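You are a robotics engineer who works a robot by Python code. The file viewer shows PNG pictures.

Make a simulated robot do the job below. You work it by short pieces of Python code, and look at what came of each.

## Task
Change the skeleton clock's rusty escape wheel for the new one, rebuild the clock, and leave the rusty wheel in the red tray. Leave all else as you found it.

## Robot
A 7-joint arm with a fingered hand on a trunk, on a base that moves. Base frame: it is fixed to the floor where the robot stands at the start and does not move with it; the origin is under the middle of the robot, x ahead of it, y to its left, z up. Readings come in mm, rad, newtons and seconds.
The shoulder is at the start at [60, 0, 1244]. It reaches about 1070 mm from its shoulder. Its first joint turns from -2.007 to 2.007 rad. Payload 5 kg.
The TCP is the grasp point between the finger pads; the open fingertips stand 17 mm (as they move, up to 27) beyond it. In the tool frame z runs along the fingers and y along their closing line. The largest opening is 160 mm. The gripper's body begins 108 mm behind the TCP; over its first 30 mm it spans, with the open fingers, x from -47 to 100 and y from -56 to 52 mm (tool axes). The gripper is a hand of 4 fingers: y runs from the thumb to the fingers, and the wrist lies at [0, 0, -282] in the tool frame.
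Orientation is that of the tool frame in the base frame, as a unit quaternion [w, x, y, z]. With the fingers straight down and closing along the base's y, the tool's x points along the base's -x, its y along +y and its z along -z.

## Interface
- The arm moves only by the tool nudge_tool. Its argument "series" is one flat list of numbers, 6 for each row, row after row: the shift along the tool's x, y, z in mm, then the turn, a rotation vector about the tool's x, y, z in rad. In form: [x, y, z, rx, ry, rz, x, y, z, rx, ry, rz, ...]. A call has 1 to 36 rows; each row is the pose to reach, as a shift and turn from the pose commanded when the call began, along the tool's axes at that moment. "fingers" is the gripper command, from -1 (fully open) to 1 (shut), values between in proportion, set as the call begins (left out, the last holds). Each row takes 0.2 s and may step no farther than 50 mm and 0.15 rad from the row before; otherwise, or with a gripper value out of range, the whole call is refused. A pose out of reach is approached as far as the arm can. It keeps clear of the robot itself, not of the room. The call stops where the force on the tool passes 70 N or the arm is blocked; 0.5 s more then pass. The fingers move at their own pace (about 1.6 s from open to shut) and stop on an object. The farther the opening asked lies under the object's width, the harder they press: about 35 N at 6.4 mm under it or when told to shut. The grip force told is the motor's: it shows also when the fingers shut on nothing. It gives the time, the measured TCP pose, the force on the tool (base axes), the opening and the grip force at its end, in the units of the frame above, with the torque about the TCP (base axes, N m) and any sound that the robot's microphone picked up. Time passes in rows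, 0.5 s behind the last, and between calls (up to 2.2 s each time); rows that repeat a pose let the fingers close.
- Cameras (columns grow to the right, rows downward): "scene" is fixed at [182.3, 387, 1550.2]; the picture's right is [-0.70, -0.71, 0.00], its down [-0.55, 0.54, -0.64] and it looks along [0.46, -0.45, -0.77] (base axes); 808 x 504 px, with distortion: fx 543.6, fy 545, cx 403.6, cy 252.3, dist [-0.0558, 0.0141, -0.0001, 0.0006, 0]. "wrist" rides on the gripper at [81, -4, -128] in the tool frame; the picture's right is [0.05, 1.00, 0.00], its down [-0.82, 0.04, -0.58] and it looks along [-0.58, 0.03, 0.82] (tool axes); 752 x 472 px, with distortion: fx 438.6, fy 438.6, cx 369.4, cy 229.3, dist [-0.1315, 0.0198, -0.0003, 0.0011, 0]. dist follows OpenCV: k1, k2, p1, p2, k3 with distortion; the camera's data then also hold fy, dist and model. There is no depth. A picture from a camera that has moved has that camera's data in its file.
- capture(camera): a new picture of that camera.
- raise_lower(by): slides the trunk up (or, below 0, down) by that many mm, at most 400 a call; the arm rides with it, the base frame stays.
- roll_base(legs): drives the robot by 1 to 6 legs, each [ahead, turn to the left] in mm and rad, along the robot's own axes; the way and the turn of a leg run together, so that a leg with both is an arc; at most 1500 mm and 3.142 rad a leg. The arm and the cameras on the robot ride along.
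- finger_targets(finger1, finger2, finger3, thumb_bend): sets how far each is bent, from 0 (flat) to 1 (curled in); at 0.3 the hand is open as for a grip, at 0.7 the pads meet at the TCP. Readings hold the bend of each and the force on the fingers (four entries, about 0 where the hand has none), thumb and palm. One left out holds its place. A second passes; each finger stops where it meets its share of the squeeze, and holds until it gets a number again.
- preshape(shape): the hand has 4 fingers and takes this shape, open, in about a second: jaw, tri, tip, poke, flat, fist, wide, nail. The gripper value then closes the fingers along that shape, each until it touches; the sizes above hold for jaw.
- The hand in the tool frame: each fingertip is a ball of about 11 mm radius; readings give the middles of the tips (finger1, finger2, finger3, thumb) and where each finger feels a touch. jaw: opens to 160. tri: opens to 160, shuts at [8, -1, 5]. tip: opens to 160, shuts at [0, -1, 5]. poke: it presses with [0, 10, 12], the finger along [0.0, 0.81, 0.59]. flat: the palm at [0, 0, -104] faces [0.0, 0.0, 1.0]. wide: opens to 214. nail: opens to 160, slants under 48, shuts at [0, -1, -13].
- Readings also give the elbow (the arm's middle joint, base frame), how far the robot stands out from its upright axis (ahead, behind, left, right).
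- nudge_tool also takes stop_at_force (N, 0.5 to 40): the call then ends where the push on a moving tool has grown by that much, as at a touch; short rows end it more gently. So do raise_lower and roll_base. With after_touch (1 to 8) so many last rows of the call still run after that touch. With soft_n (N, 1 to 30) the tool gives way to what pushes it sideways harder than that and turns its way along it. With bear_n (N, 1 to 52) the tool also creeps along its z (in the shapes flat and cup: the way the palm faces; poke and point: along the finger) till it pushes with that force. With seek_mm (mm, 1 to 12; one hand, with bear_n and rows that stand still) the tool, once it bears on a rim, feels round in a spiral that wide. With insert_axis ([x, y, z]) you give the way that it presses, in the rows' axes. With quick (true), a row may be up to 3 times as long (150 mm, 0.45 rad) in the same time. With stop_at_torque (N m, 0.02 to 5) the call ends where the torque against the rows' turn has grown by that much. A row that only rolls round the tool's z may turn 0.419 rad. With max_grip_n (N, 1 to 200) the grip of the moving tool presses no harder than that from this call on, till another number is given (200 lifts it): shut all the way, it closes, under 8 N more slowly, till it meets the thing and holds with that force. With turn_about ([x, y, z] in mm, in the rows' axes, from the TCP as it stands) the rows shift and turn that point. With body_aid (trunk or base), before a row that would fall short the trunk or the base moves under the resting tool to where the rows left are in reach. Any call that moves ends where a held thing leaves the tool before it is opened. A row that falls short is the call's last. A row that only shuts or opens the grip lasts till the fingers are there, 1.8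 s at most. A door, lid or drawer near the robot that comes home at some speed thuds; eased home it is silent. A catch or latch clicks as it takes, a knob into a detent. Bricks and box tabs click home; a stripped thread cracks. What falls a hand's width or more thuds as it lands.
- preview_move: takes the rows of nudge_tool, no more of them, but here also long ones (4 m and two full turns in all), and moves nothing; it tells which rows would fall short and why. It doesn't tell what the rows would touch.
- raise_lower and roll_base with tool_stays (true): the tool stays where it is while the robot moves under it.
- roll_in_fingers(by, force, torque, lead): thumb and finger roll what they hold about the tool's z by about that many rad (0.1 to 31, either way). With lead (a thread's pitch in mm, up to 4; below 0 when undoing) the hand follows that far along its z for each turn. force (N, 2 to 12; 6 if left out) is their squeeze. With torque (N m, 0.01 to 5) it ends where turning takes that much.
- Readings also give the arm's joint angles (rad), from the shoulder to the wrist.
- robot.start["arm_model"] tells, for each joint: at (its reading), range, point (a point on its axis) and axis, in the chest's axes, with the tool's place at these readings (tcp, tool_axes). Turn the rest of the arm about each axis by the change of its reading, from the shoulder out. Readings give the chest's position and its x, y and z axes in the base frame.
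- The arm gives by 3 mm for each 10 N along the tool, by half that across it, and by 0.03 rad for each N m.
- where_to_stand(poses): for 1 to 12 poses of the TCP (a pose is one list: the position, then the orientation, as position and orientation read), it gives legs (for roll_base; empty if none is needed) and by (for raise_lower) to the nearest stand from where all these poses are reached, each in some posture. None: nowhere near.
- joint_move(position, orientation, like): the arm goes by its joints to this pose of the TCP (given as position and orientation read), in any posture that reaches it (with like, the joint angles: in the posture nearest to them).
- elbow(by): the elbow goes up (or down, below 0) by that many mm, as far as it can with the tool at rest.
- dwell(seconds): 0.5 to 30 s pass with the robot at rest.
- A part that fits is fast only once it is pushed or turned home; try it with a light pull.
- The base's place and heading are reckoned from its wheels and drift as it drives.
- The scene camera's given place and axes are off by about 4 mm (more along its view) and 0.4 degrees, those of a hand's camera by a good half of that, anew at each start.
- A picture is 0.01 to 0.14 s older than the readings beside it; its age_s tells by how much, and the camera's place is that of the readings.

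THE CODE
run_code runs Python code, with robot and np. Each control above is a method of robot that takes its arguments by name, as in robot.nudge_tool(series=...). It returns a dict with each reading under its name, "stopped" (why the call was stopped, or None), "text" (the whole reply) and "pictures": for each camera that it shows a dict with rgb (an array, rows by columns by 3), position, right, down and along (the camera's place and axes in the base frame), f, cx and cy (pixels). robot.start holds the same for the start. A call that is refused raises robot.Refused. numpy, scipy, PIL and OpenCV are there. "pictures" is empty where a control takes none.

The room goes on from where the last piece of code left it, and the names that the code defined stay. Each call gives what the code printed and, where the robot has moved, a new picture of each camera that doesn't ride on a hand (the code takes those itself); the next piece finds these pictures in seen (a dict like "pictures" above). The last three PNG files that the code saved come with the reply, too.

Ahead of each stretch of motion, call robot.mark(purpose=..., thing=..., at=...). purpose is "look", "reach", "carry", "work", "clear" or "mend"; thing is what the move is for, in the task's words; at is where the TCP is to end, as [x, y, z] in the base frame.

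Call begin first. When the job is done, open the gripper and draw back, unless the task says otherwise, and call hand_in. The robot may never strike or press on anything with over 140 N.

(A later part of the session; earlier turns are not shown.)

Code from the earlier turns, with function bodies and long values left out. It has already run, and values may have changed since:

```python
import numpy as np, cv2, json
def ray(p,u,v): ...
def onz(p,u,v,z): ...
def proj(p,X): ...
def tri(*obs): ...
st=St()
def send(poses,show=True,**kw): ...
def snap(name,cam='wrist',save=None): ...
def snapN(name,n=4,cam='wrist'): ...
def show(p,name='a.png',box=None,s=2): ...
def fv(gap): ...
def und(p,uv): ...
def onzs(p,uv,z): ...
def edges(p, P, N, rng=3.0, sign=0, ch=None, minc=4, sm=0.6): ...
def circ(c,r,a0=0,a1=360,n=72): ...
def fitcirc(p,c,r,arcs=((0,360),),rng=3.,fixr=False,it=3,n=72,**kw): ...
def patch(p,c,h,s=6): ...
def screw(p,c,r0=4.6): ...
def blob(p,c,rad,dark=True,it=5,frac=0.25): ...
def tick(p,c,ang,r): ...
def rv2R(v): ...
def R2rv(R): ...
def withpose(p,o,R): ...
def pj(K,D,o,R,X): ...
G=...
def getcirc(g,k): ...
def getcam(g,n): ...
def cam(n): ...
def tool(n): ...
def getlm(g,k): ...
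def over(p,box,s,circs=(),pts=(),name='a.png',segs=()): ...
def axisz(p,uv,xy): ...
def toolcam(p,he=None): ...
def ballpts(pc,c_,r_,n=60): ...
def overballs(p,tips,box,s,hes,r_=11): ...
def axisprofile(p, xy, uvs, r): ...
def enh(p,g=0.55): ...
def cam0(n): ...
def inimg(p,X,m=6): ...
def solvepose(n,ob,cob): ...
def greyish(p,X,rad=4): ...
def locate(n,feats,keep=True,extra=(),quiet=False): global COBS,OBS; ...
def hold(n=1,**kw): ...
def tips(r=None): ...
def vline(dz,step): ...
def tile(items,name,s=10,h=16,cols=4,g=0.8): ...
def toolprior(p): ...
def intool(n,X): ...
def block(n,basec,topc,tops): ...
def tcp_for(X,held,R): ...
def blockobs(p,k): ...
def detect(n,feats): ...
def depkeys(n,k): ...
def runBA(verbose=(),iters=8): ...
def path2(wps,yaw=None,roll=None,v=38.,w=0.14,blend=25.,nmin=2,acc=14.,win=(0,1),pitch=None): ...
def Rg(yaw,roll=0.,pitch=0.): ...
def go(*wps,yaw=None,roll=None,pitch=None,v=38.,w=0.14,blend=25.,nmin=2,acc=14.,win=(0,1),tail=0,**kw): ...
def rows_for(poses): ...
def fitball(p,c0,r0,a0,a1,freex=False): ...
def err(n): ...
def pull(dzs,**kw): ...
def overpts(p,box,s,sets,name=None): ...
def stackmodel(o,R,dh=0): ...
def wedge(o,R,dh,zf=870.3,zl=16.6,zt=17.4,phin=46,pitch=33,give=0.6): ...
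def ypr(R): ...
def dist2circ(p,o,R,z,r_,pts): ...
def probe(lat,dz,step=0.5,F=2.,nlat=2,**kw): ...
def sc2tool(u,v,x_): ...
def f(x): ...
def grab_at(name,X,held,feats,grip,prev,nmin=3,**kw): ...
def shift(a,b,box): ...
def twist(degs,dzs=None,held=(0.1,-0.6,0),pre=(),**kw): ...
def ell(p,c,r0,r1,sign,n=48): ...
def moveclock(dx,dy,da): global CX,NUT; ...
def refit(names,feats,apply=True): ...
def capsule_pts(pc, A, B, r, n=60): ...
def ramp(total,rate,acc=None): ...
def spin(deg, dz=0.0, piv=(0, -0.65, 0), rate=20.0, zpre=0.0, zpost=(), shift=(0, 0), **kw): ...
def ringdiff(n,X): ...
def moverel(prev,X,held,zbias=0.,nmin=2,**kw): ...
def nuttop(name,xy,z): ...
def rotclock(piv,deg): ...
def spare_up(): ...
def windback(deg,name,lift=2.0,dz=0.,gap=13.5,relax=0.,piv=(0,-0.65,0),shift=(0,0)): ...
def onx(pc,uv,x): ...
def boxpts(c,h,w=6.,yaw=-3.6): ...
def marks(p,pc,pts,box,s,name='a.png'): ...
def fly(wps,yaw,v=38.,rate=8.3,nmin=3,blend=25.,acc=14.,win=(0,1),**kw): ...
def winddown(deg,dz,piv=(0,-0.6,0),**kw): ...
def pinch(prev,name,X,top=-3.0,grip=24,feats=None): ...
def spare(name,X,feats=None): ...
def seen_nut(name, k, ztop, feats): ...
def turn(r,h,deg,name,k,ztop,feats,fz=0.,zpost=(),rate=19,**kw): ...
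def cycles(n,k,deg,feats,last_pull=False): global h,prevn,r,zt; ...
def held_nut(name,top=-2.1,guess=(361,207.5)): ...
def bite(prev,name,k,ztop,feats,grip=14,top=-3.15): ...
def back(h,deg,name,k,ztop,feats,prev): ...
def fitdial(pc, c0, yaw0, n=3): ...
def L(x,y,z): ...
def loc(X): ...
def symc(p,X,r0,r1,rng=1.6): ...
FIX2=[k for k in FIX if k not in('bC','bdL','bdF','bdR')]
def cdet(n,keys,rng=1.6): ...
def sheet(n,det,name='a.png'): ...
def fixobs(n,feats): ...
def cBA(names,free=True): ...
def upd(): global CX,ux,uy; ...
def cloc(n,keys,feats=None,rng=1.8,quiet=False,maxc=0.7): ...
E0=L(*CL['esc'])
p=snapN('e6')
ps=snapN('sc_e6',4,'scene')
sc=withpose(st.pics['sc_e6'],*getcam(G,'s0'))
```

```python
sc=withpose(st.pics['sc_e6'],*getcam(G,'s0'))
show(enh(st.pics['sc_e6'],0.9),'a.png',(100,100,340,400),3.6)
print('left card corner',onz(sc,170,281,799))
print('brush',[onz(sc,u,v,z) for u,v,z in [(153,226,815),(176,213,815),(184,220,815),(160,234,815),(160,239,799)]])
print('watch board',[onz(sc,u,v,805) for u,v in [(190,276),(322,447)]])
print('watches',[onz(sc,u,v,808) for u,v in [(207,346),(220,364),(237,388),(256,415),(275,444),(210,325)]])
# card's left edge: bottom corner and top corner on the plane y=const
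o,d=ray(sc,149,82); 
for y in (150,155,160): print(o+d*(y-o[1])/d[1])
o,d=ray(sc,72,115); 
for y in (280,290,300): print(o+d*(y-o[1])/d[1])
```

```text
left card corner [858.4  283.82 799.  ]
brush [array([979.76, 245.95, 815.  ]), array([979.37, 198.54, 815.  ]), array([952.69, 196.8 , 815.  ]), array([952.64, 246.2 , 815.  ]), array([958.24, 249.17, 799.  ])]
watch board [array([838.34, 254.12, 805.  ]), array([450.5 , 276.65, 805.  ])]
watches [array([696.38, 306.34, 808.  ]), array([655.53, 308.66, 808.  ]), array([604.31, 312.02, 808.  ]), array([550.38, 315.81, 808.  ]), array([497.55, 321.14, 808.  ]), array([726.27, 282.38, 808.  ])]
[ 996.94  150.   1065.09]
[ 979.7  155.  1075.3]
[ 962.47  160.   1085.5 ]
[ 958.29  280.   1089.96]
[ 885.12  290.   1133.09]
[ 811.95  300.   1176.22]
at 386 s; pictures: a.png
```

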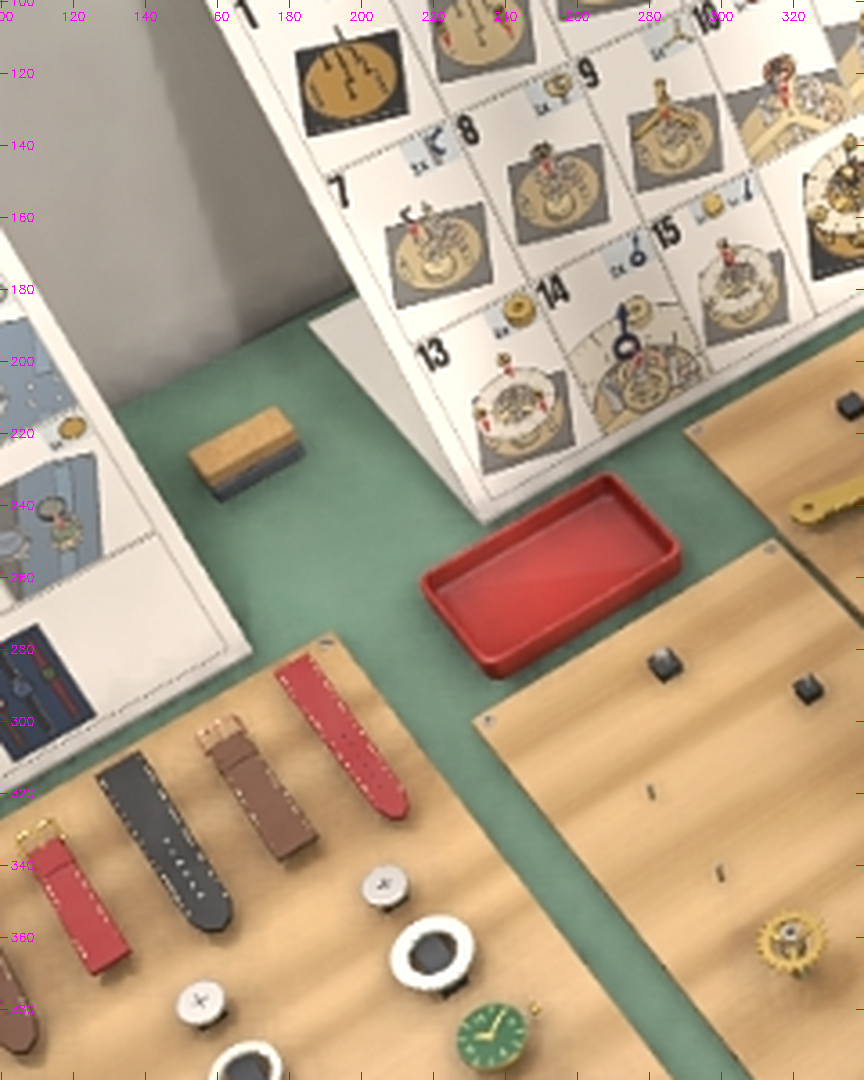

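```python
P0=st.p.copy()
r=go(P0+[3,2,14],np.array([700,85,905.]),np.array([790,152,880.]),np.array([792,153,843.]),yaw=-55,win=(0.15,0.8),tail=1)
print(r['text'])
p=snapN('e7'); show(enh(p,0.7),'a.png',None,1.6)
ps=snapN('sc_e7',4,'scene'); show(enh(ps,0.8),'c.png',(200,190,320,300),8)
```

```text
t 388.7 stop None | pos [792.1, 151.1, 843.7] cmd [792. 153. 843.] d [ 0.1 -1.9  0.7] drot [ 2.  4. -5.] | F [-0.7, 0.0, 0.1] T [0.0, 0.03, 0.03] gap 0.1 gf 8.9 ff [0.0, 6.3, 0.0, 0.0, 6.2, 0.1]
    touch: [-, [0.0, 2.0, -2.8], -, [-0.3, -4.3, -2.4]] / joints allow a turn about the tool's z of: [4.014, -2.443]
t: 388.7
position: [792.1, 151.1, 843.7]
orientation: [-0.002, 0.464, 0.886, 0.0]
force: [-0.7, 0.0, 0.1]
wrist_torque: [0.0, 0.03, 0.03]
finger_gap: 0.1
grasp_force: 8.9
shape: nail
bend: [0.24, 0.75, 0.17, 0.86]
finger forces: [0.0, 6.3, 0.0, 0.0, 6.2, 0.1]
fingertips: [[29.9, 98.3, 3.5], [0.4, 8.9, -11.7], [-29.7, 104.7, 0.2], [0.0, -12.5, -14.0]]
touch: [-, [0.0, 2.0, -2.8], -, [-0.3, -4.3, -2.4]]
joint angles: [-0.155, 1.365, 0.134, 0.728, -0.494, 1.246, -0.695]
elbow: [441.7, 66.6, 1280.7]
joints allow a turn about the tool's z of: [4.014, -2.443]
trunk travel left (down, up): [-852.0, 138.0]
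robot x, y, heading: [-3.9, -0.0, -0.003]
stands out: [913.0, 302.0, 345.0, 345.0]
chest position: [0.6, 0.3, 1242.0]
chest axes: [[1.0, 0.0, -0.0003], [0.0, 1.0, -0.0001], [0.0003, 0.0001, 1.0]]
at 389 s; pictures: scene, a.png, c.png
```

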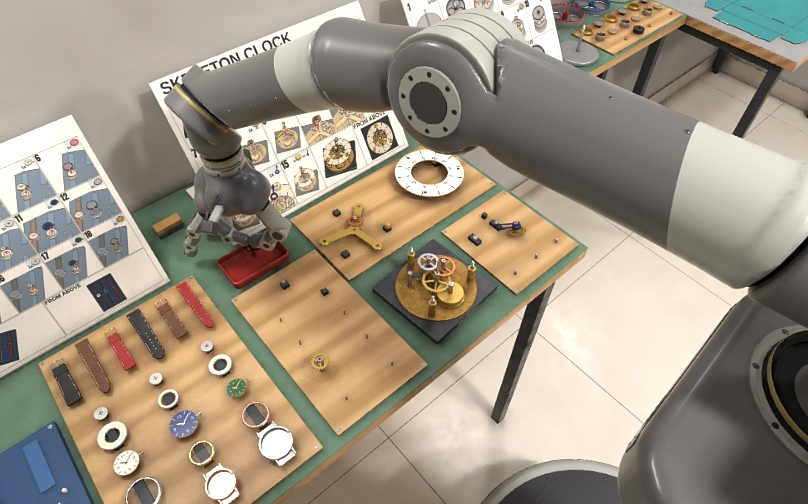

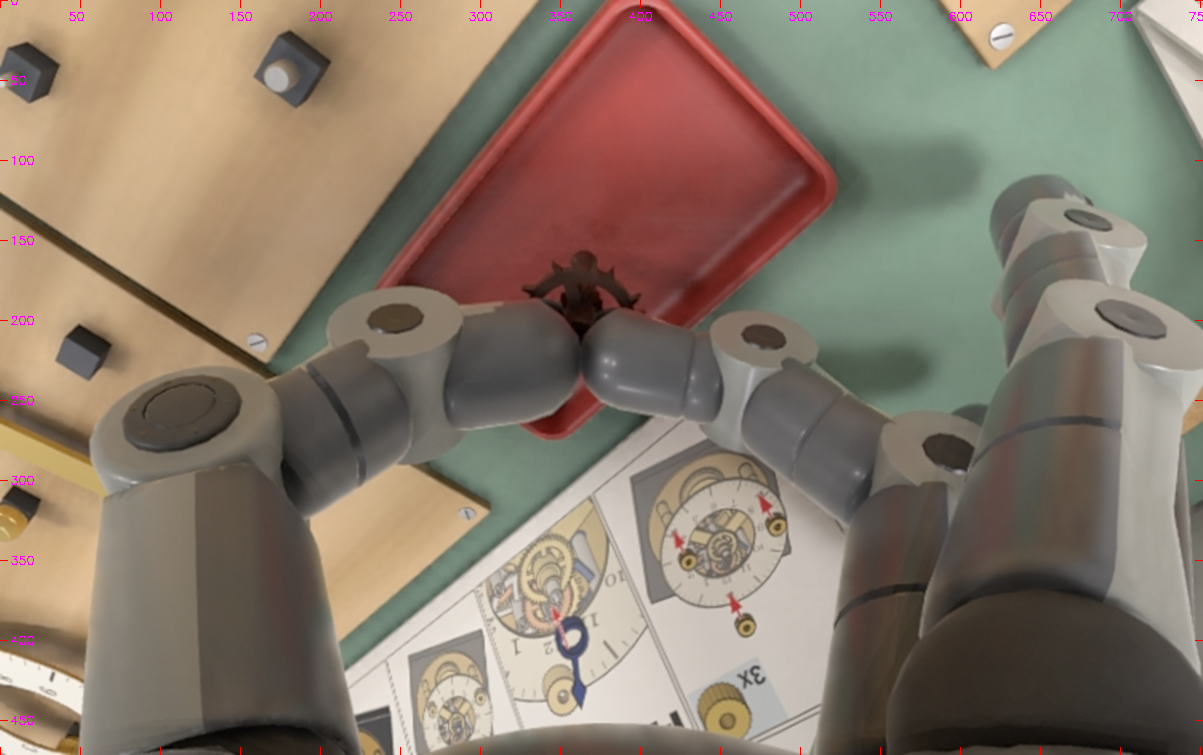

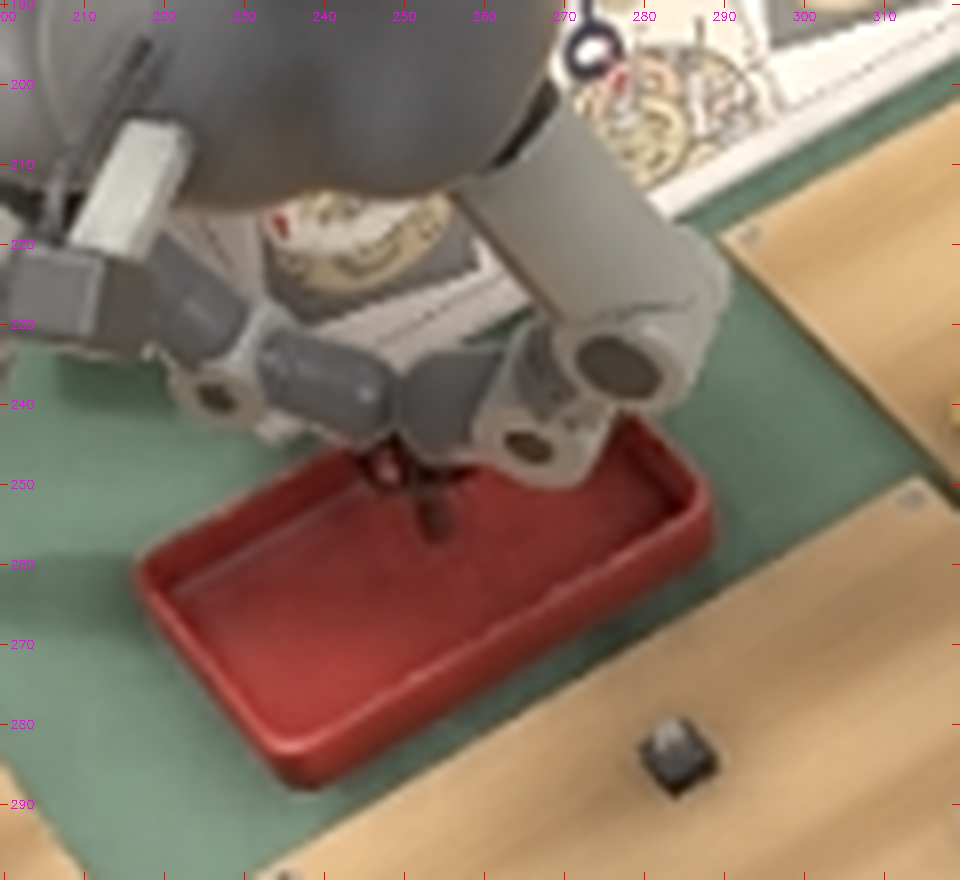

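```python
r=pull([-2,-4,-5.5,-7,-8,-9,-10,-11],stop_at_force=2)
print(r['stopped'],r['position'])
p=snapN('e8'); show(enh(p,0.6),'b.png',(290,100,450,240),6)
```

```text
t 390.6 stop stopped in row 7: the force on the tool changed by as much as was asked; the commanded pose now lies on the row's line, as far along as the tool got | pos [791.0, 152.4, 834.4] cmd [792. 153. 832.] d [-1.  -0.6  2.4] drot [ 2.  4. -3.] | F [-1.2, -0.3, 0.1] T [0.02, -0.01, 0.01] gap 0.1 gf 8.9 ff [0.0, 6.7, 0.0, 0.0, 6.8, 0.0]
    touch: [-, [-0.2, 1.9, -3.3], -, [0.1, -3.1, -2.2]] / joints allow a turn about the tool's z of: [4.014, -2.443] / stopped in row 7: the force on the tool changed by as much as was asked; the commanded pose now lies on the row's line, as far along as the tool got
stopped in row 7: the force on the tool changed by as much as was asked; the commanded pose now lies on the row's line, as far along as the tool got [791.0, 152.4, 834.4]
at 391 s; pictures: scene, b.png
```

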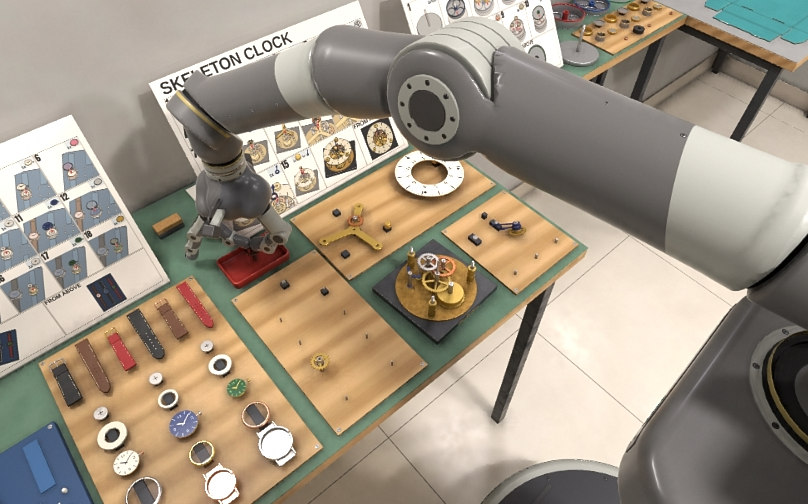

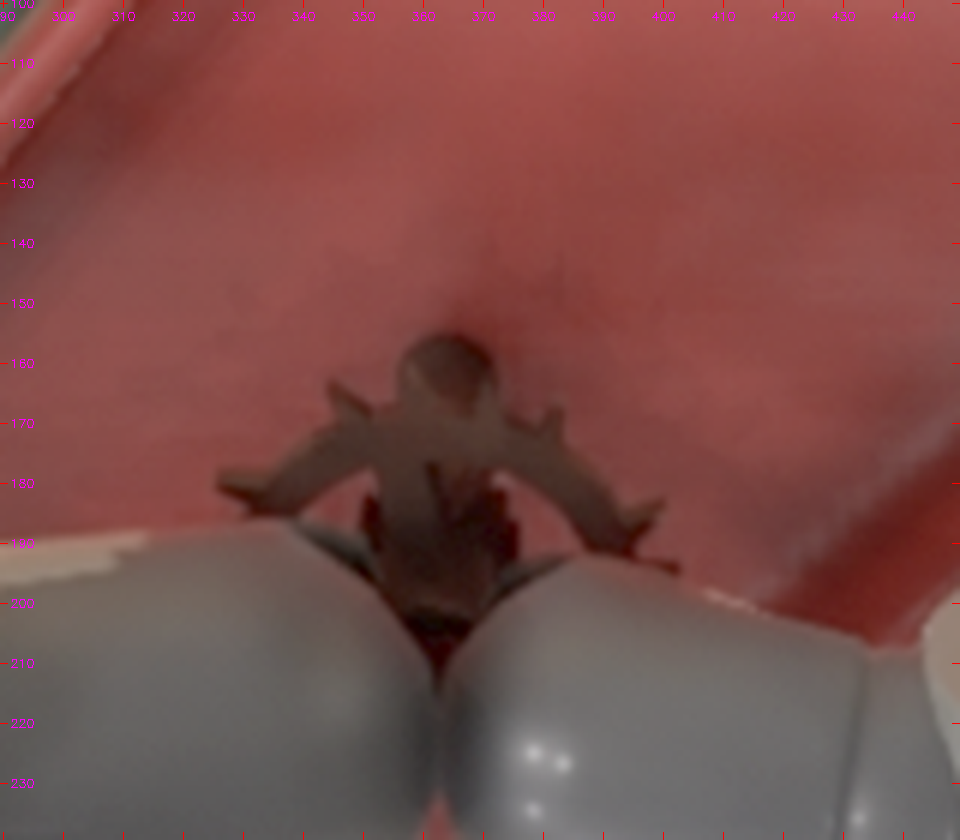

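```python
st.p[2]=834.6
robot.mark(purpose='clear',thing='the rusty escape wheel',at=[792.,153.,860.])
r=pull([0,0,1,6,15,26],fingers=fv(10))
p=snapN('e9'); show(enh(p,0.6),'b.png',(250,60,490,240),4)
NW=np.array([542.3,202.3,840.6])
robot.mark(purpose='reach',thing='the new escape wheel',at=[542.3,202.3,837.4])
r=go(np.array([760,160,880.]),np.array([560,200,880.]),np.array([543.8,203,858.]),yaw=-65,tail=1)
p=snapN('f1'); show(enh(p,0.7),'a.png',None,1.6)
```

```text
t 392.8 stop None | pos [792.4, 152.4, 860.3] cmd [792.  153.  860.6] d [ 0.4 -0.6 -0.3] drot [ 0.  0. -3.] | F [0.4, 1.0, 0.6] T [0.02, 0.04, -0.01] gap 9.9 gf 0.2 ff [0.1, 0.0, 0.0, 0.1, 0.0, 0.1]
    joints allow a turn about the tool's z of: [4.014, -2.443]
t 395.1 stop None | pos [542.7, 204.3, 858.5] cmd [543.8 203.  858. ] d [-1.1  1.3  0.5] drot [-4.  0. -4.] | F [-0.2, 1.3, 0.7] T [-0.01, 0.0, 0.0] gap 10.0 gf 0.1 ff [0.0, 0.0, 0.0, 0.0, 0.0, 0.0]
    joints allow a turn about the tool's z of: [4.363, -3.491]
at 395 s; pictures: scene, b.png, a.png
```

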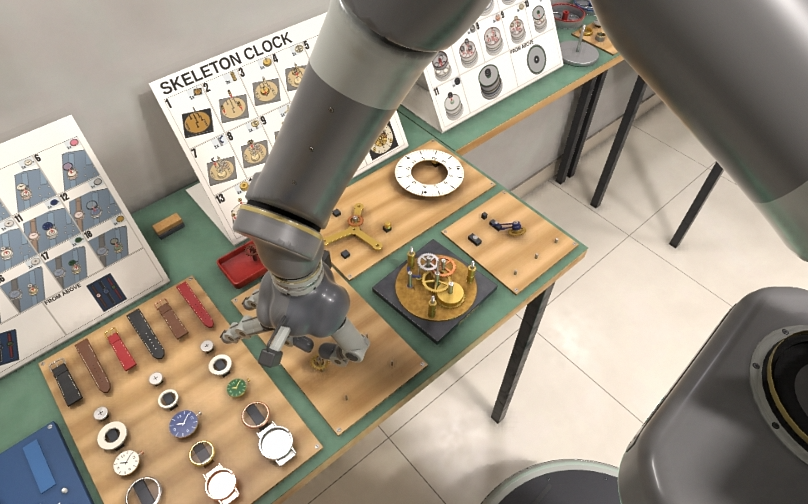

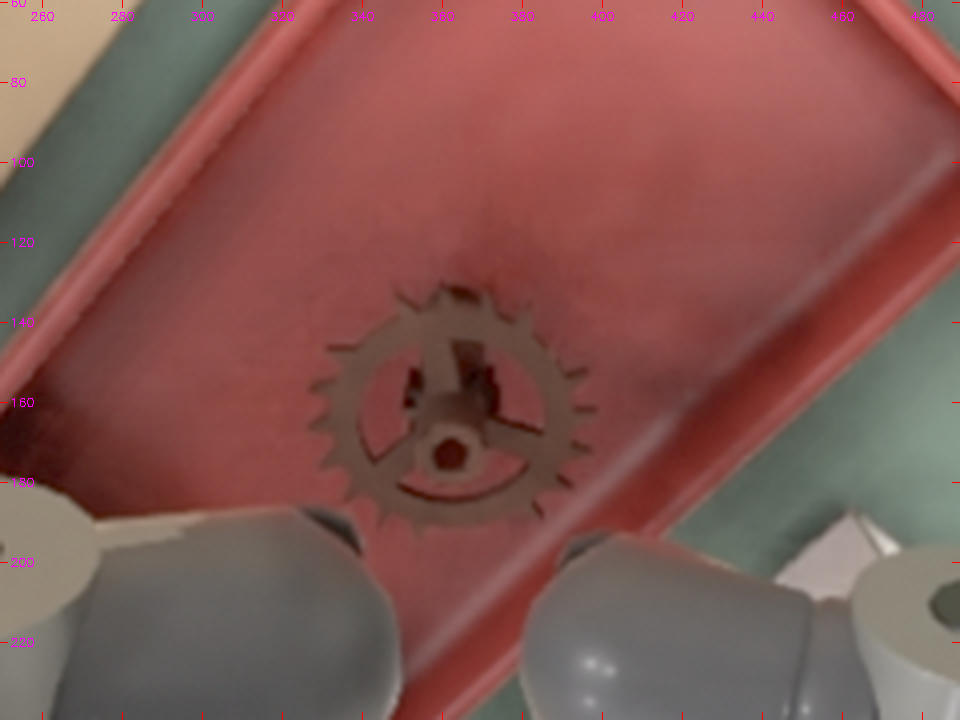

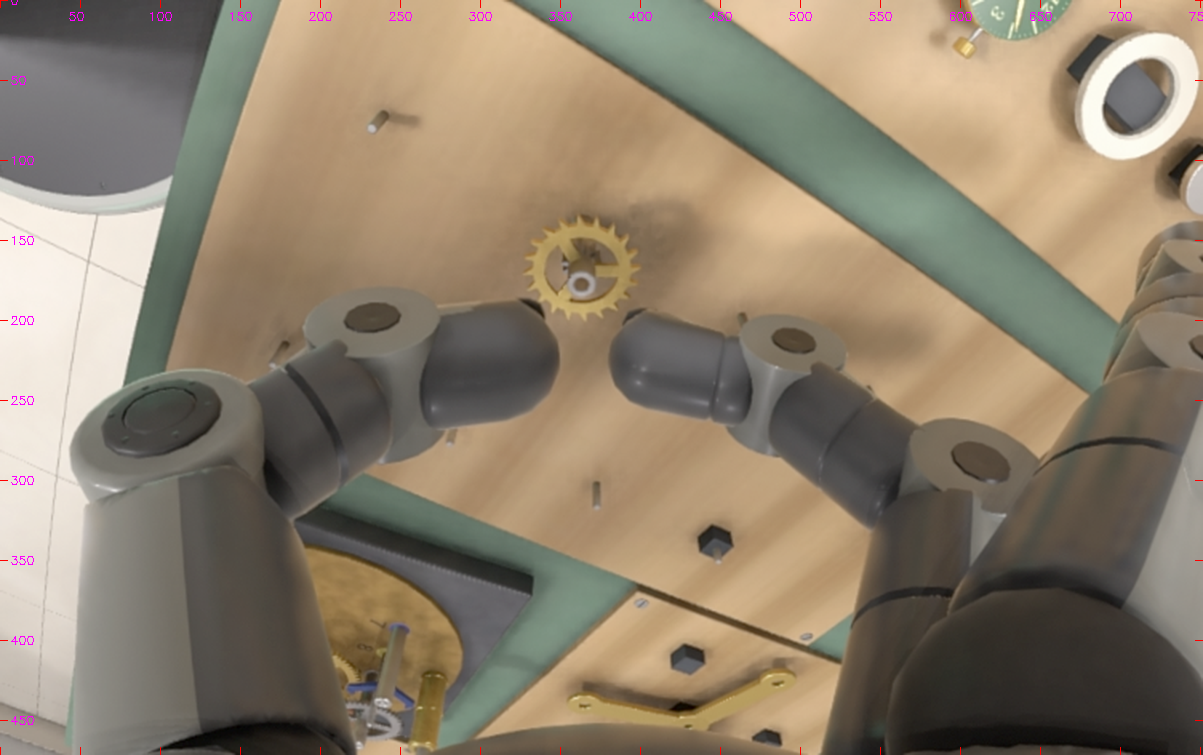

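```python
print(FIX2)
locate('f1',FIX2,keep=False)
p=st.pics['f1']
pts=np.array([getlm(G,k) for k in ['pC','pF','pG','sLBR','sBFL','b8','pD','pE']])
marks(enh(p,0.7),cam('f1'),pts,(0,0,752,472),1.6,'a.png')
show(enh(p,0.8),'b.png',(320,125,410,210),10)
```

```text
['pH', 'pM', 'pR1', 'pR2', 'pR3', 'bS', 'pE', 'pF', 'pD', 'b8', 'b12', 'sRFR', 'sRFL', 'sRBR', 'sRBL', 'sBFR', 'sBBL', 'sBBR', 'sBFL', 'sLBR', 'sLFR', 'sLFL']
f1 tool [542.74 203.65 859.56] -cmd [-1.06  0.65  1.56] rot [-6.15 -0.64 -1.74] sd [0.17 0.24 0.29] | used {'pE': 0.2, 'pF': 0.5, 'pD': 0.2, 'sBFL': 0.4, 'sLBR': 0.2, 'b8': 0.3} bad ['pR2']
at 395 s; pictures: a.png, b.png
```

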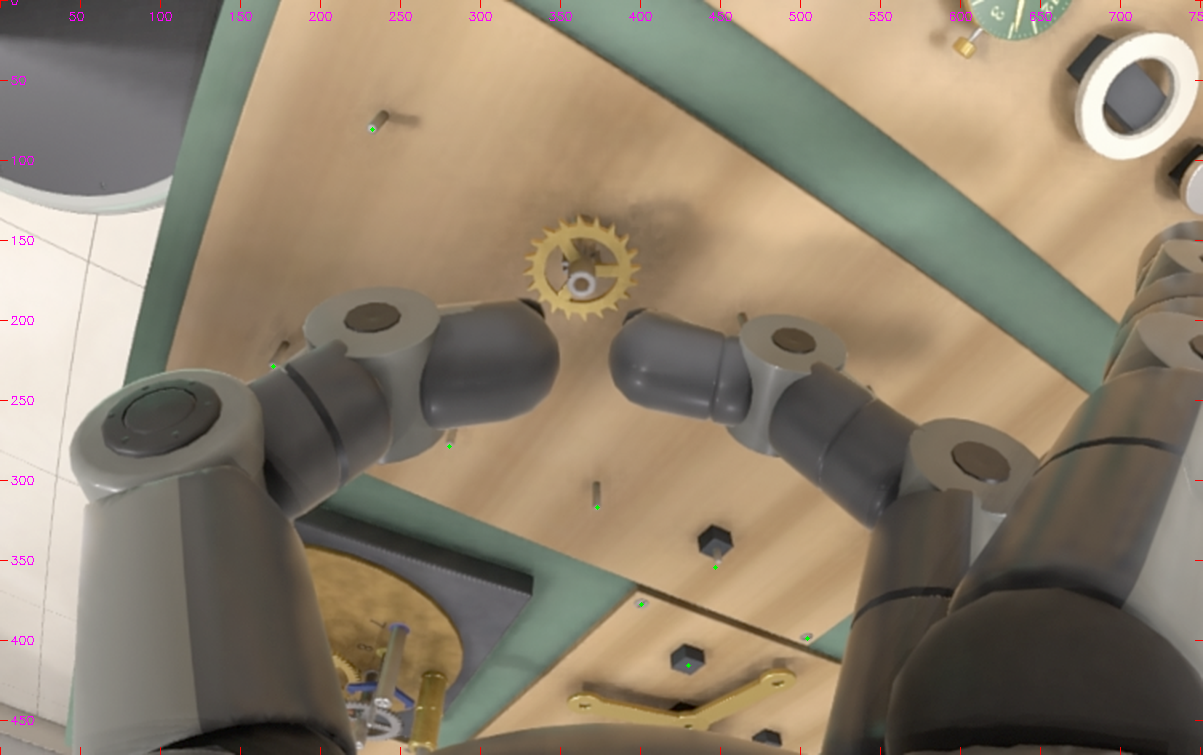

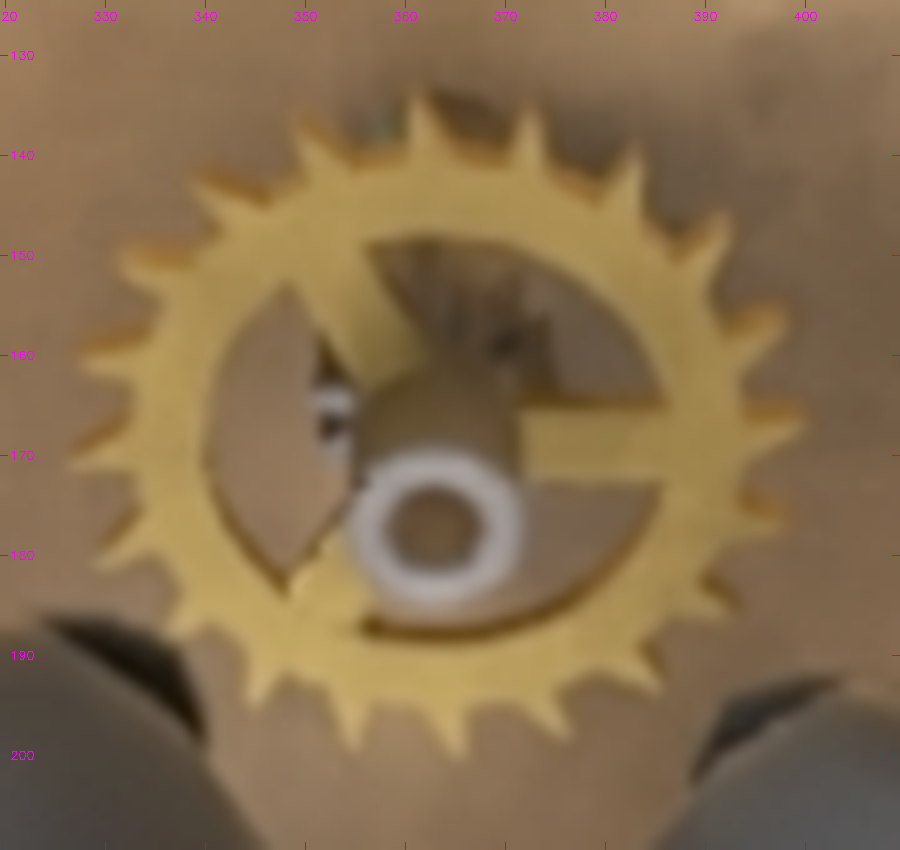

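```python
p=st.pics['f1']
a=ell(p,(363,177.5),3.0,7.0,1); a=ell(p,a[0],3.0,7.0,1); print(a)
sc=withpose(st.pics['sc_e'],*getcam(G,'s0'))
# scene centre of the bore
q=st.pics['sc_e']; g=cv2.cvtColor(q['rgb'],cv2.COLOR_RGB2GRAY).astype(float)
w=np.clip(200-g[357:361,317:322],0,None); yy,xx=np.mgrid[357:361,317:322]; us,vs=(w*xx).sum()/w.sum(),(w*yy).sum()/w.sum(); print(us,vs)
X,res=tri((cam('f1'),*a[0]),(sc,us,vs)); print(X,res)
for z in (840,840.6,841.2): print(z,onz(cam('f1'),*a[0],z))
# teeth tips of disc
tips=np.array([(361.3,133.3),(372.7,135),(383.3,139.3),(391.8,146.3),(397.8,156.3),(399.8,166.8),(398.3,177),(393.3,185.8),(385.7,193.7),(376.5,198.7),(365.7,200.5),(355.3,199.5),(345,195.3),(337,188.3),(329,181),(326.3,171),(327.3,160.7),(331.3,150.8),(338.7,142.5),(349,136)])
for z in (832,833,834):
    W=np.array([onz(cam('f1'),u,v,z)[:2] for u,v in tips]); A=np.c_[2*W,np.ones(len(W))]; s=np.linalg.lstsq(A,(W**2).sum(1),rcond=None)[0]; print(z,s[:2],np.sqrt(s[2]+s[:2]@s[:2]))
```

```text
(array([362.96, 177.55]), array([ 9.58, 10.43]))
319.11820330969266 358.41843971631204
[542.55 202.16 838.74] [0.21, 0.21]
840 [542.09 202.98 840.  ]
840.6 [541.95 203.28 840.6 ]
841.2 [541.8  203.58 841.2 ]
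832 [542.22 202.76] 15.114882348005946
833 [541.99 203.24] 15.019906012169686
834 [541.75 203.71] 14.924929676327455
at 395 s; pictures: none, as the robot has not moved
```

```python
A1=a[0].copy()
NW=onz(cam('f1'),*A1,840.2)
r=moverel('f1',NW,[0,-0.8,-3.0],nmin=4,tail=1)
p=snapN('f2'); locate('f2',['pE','pF','pD','sBFL','sLBR','b8'],keep=False)
print(proj(cam('f2'),NW),intool('f2',NW))
show(enh(p,0.8),'b.png',(320,150,410,235),10)
```

```text
t 396.3 stop None | pos [543.5, 204.1, 836.4] cmd [543.83 202.75 835.64] d [-0.33  1.35  0.76] drot [-6.  2. -4.] | F [-0.6, -0.1, -0.7] T [0.01, 0.03, -0.01] gap 10.0 gf 0.0 ff [0.0, 0.0, 0.0, 0.1, 0.0, 0.1]
    joints allow a turn about the tool's z of: [4.363, -3.491]
f2 tool [543.45 203.37 837.04] -cmd [-0.38  0.61  1.41] rot [-6.69  0.91 -1.32] sd [0.22 0.34 0.35] | used {'pE': 0.7, 'pF': 0.7, 'sBFL': 0.4, 'sLBR': 0.2, 'b8': 0.3} bad []
[360.72 207.58] [ 0.32 -1.4  -3.15]
at 396 s; pictures: scene, b.png
```

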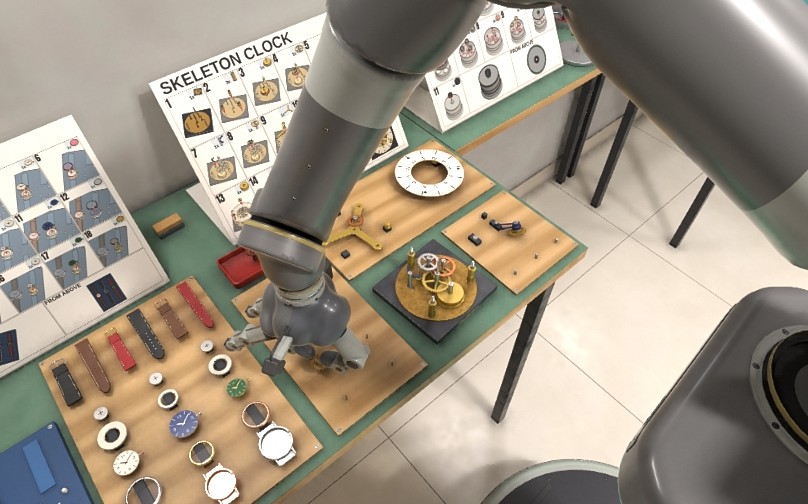

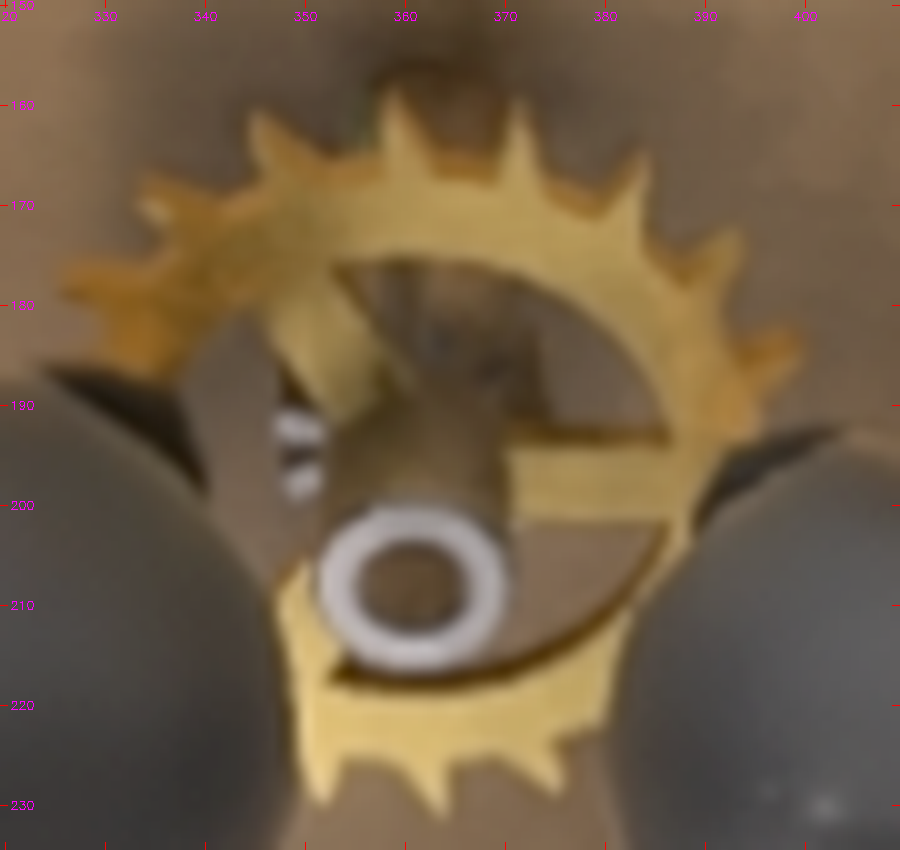

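```python
p=st.pics['f2']; a=ell(p,(360.8,208.2),3.5,7.5,1); a=ell(p,a[0],3.5,7.5,1); print(a)
X,res=tri((cam('f1'),*A1),(cam('f2'),*a[0])); print(X,res,intool('f2',X))
t,Rt=tool('f2'); d=Rt@np.array([0.2,-0.4,0]); d[2]=0
r=send([(st.p+d,st.R)]*5,fingers=1,max_grip_n=10)
p=snapN('f3'); show(enh(p,0.8),'b.png',(320,145,410,230),10)
```

```text
(array([360.82, 208.39]), array([10.24, 12.29]))
[541.22 204.83 843.68] [0.03, 0.03] [ 2.23 -1.43 -6.64]
t 398.1 stop None | pos [544.6, 202.7, 836.8] cmd [543.38 202.77 835.64] d [ 1.22 -0.07  1.16] drot [-4.  0. -4.] | F [-0.1, -0.3, 0.2] T [0.04, 0.04, -0.01] gap 0.0 gf 9.9 ff [0.0, 7.6, 0.0, 0.0, 7.7, 0.0]
    mean force: [-0.07, 0.15, -0.13] / touch: [-, [-1.0, 2.6, -1.7], -, [1.1, -4.0, -1.3]] / joints allow a turn about the tool's z of: [4.363, -3.491]
at 398 s; pictures: scene, b.png
```

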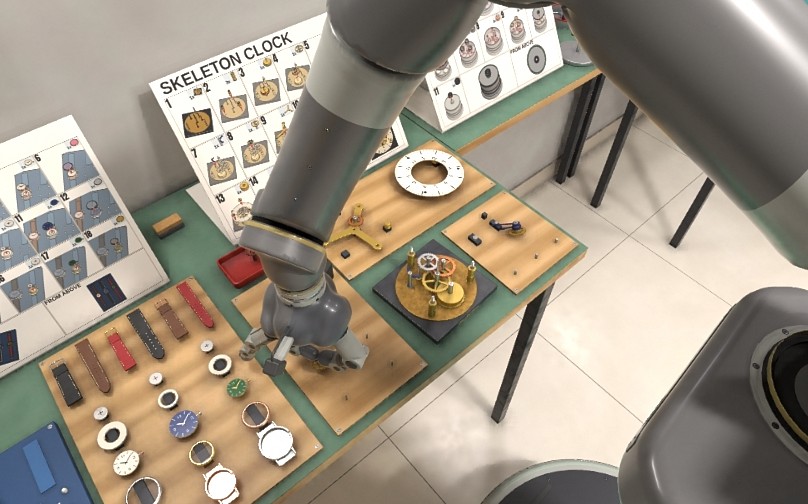

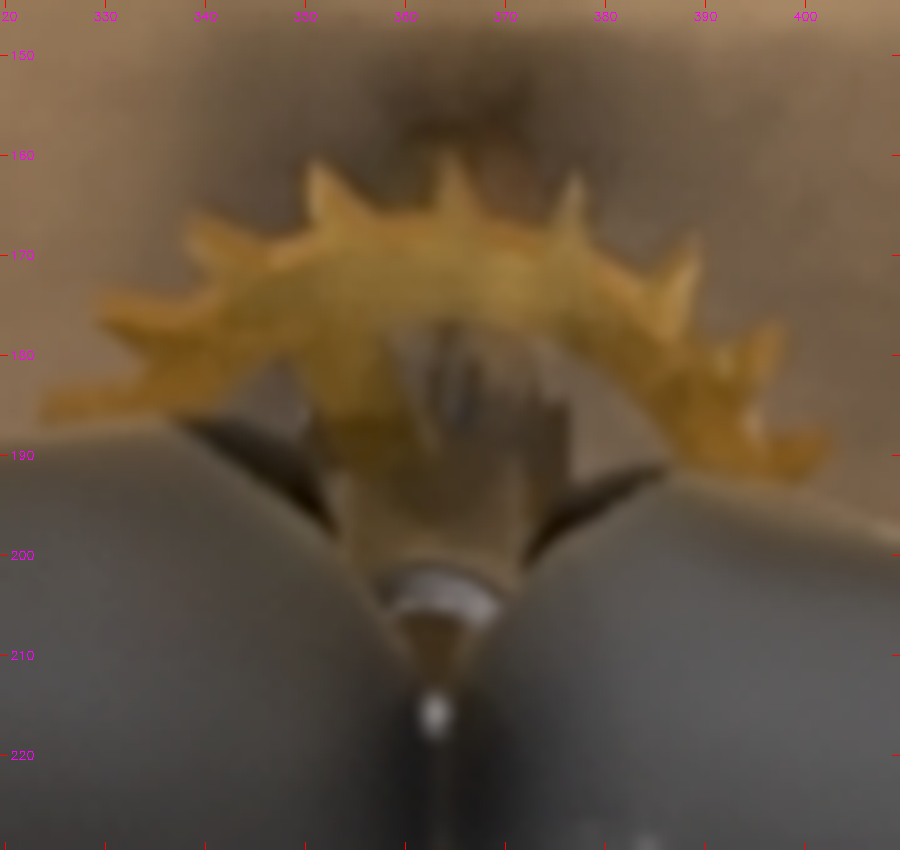

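```python
robot.mark(purpose='carry',thing='the new escape wheel',at=[557.,-18.,848.4])
r=pull([1.5,4.5,9,14,19],show=True)
print(r['stopped'])
if r['stopped'] is None and r['grasp_force']>6:
    P0=st.p.copy()
    r=go(P0+[0,-3,25],np.array([553,60,910.]),np.array([557.3,-17.4,908.]),np.array([557.3,-17.4,896.]),yaw=-34,win=(0.1,0.8),tail=1)
p=snapN('f4'); show(enh(p,0.7),'b.png',(310,100,430,230),7); show(enh(p,0.7),'a.png',None,1.6)
```

```text
t 399.5 stop None | pos [542.9, 202.6, 855.3] cmd [543.38 202.77 854.64] d [-0.48 -0.17  0.66] drot [-4.  0. -4.] | F [-0.5, -0.4, -0.3] T [0.03, -0.02, -0.04] gap 0.0 gf 10.9 ff [0.0, 7.5, 0.0, 0.0, 7.4, 0.1]
    touch: [-, [-0.1, 1.5, -2.7], -, [-0.5, -4.1, -2.0]] / joints allow a turn about the tool's z of: [4.363, -3.491]
None
t 401.7 stop None | pos [556.2, -17.8, 897.7] cmd [557.3 -17.4 896. ] d [-1.1 -0.4  1.7] drot [-1.  9. -6.] | F [-0.1, 0.0, -0.6] T [0.01, -0.02, -0.01] gap 0.0 gf 9.8 ff [0.0, 7.3, 0.0, 0.0, 7.3, 0.0]
    touch: [-, [-0.2, 2.2, -3.0], -, [0.5, -4.7, -1.8]] / joints allow a turn about the tool's z of: [5.411, -2.443]
at 402 s; pictures: scene, b.png, a.png
```

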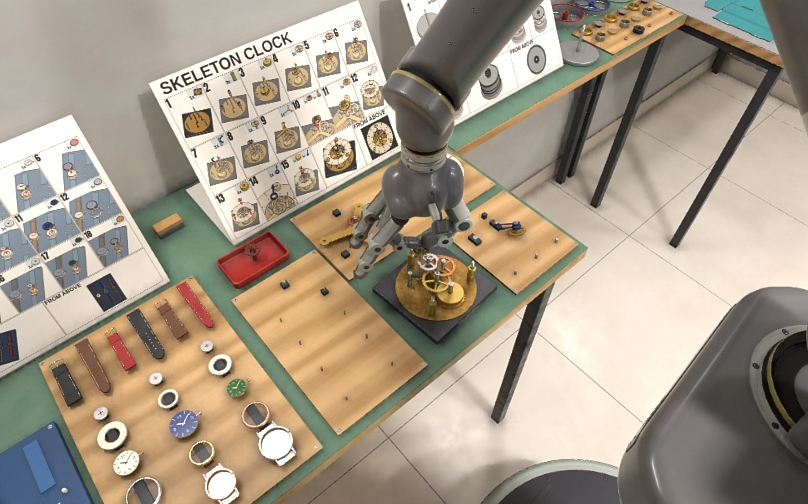

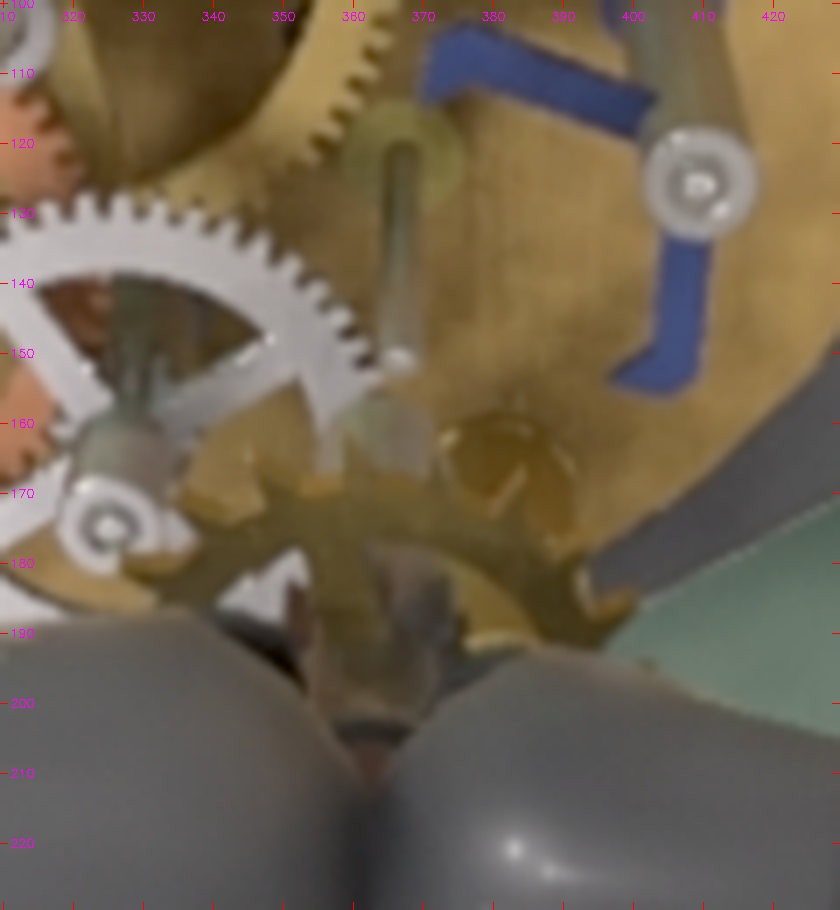

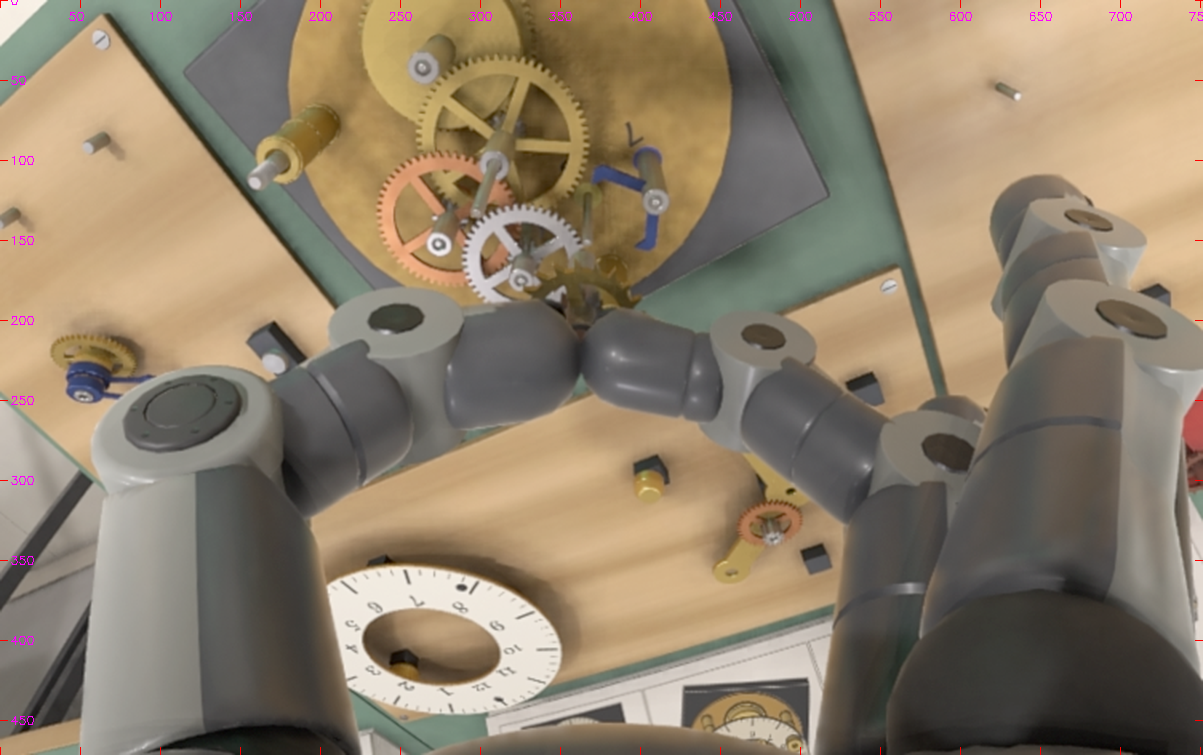

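```python
p=snapN('f4',10)
cloc('f4',['n4','arb','barrel','pallet','third','fourth'])
print('stud top px',proj(cam('f4'),E0),'in tool',intool('f4',E0))
def stretch(p,box,s,name,lo=2,hi=98):
    q=dict(p); x0,y0,x1,y1=box; im=p['rgb'].astype(float); c=im[y0:y1,x0:x1]
    a_,b_=np.percentile(c,lo,axis=(0,1)),np.percentile(c,hi,axis=(0,1)); q['rgb']=np.clip((im-a_)/(b_-a_)*255,0,255).astype(np.uint8); return show(q,name,box,s)
stretch(p,(345,140,385,180),22,'a.png')
stretch(st.pics['e5'],(345,140,385,180),22,'b.png')
stretch(p,(345,190,385,225),22,'c.png')
```

```text
f4 tool [555.45 -18.21 897.88] err [-1.85 -0.81  1.88] rot [-2.01  8.01 -4.19] {'n4': 0.2, 'arb': 0.1, 'barrel': 0.4, 'pallet': 0.3, 'third': 0.2, 'fourth': 0.1, 'pH': 0.2, 'pR3': 0.7, 'pF': 0.3, 'sRFL': 0.4, 'sBFL': 0.3, 'b12': 0.4}
stud top px [366.34 151.01] in tool [-1.38  0.45 46.29]
at 402 s; pictures: a.png, b.png, c.png
```

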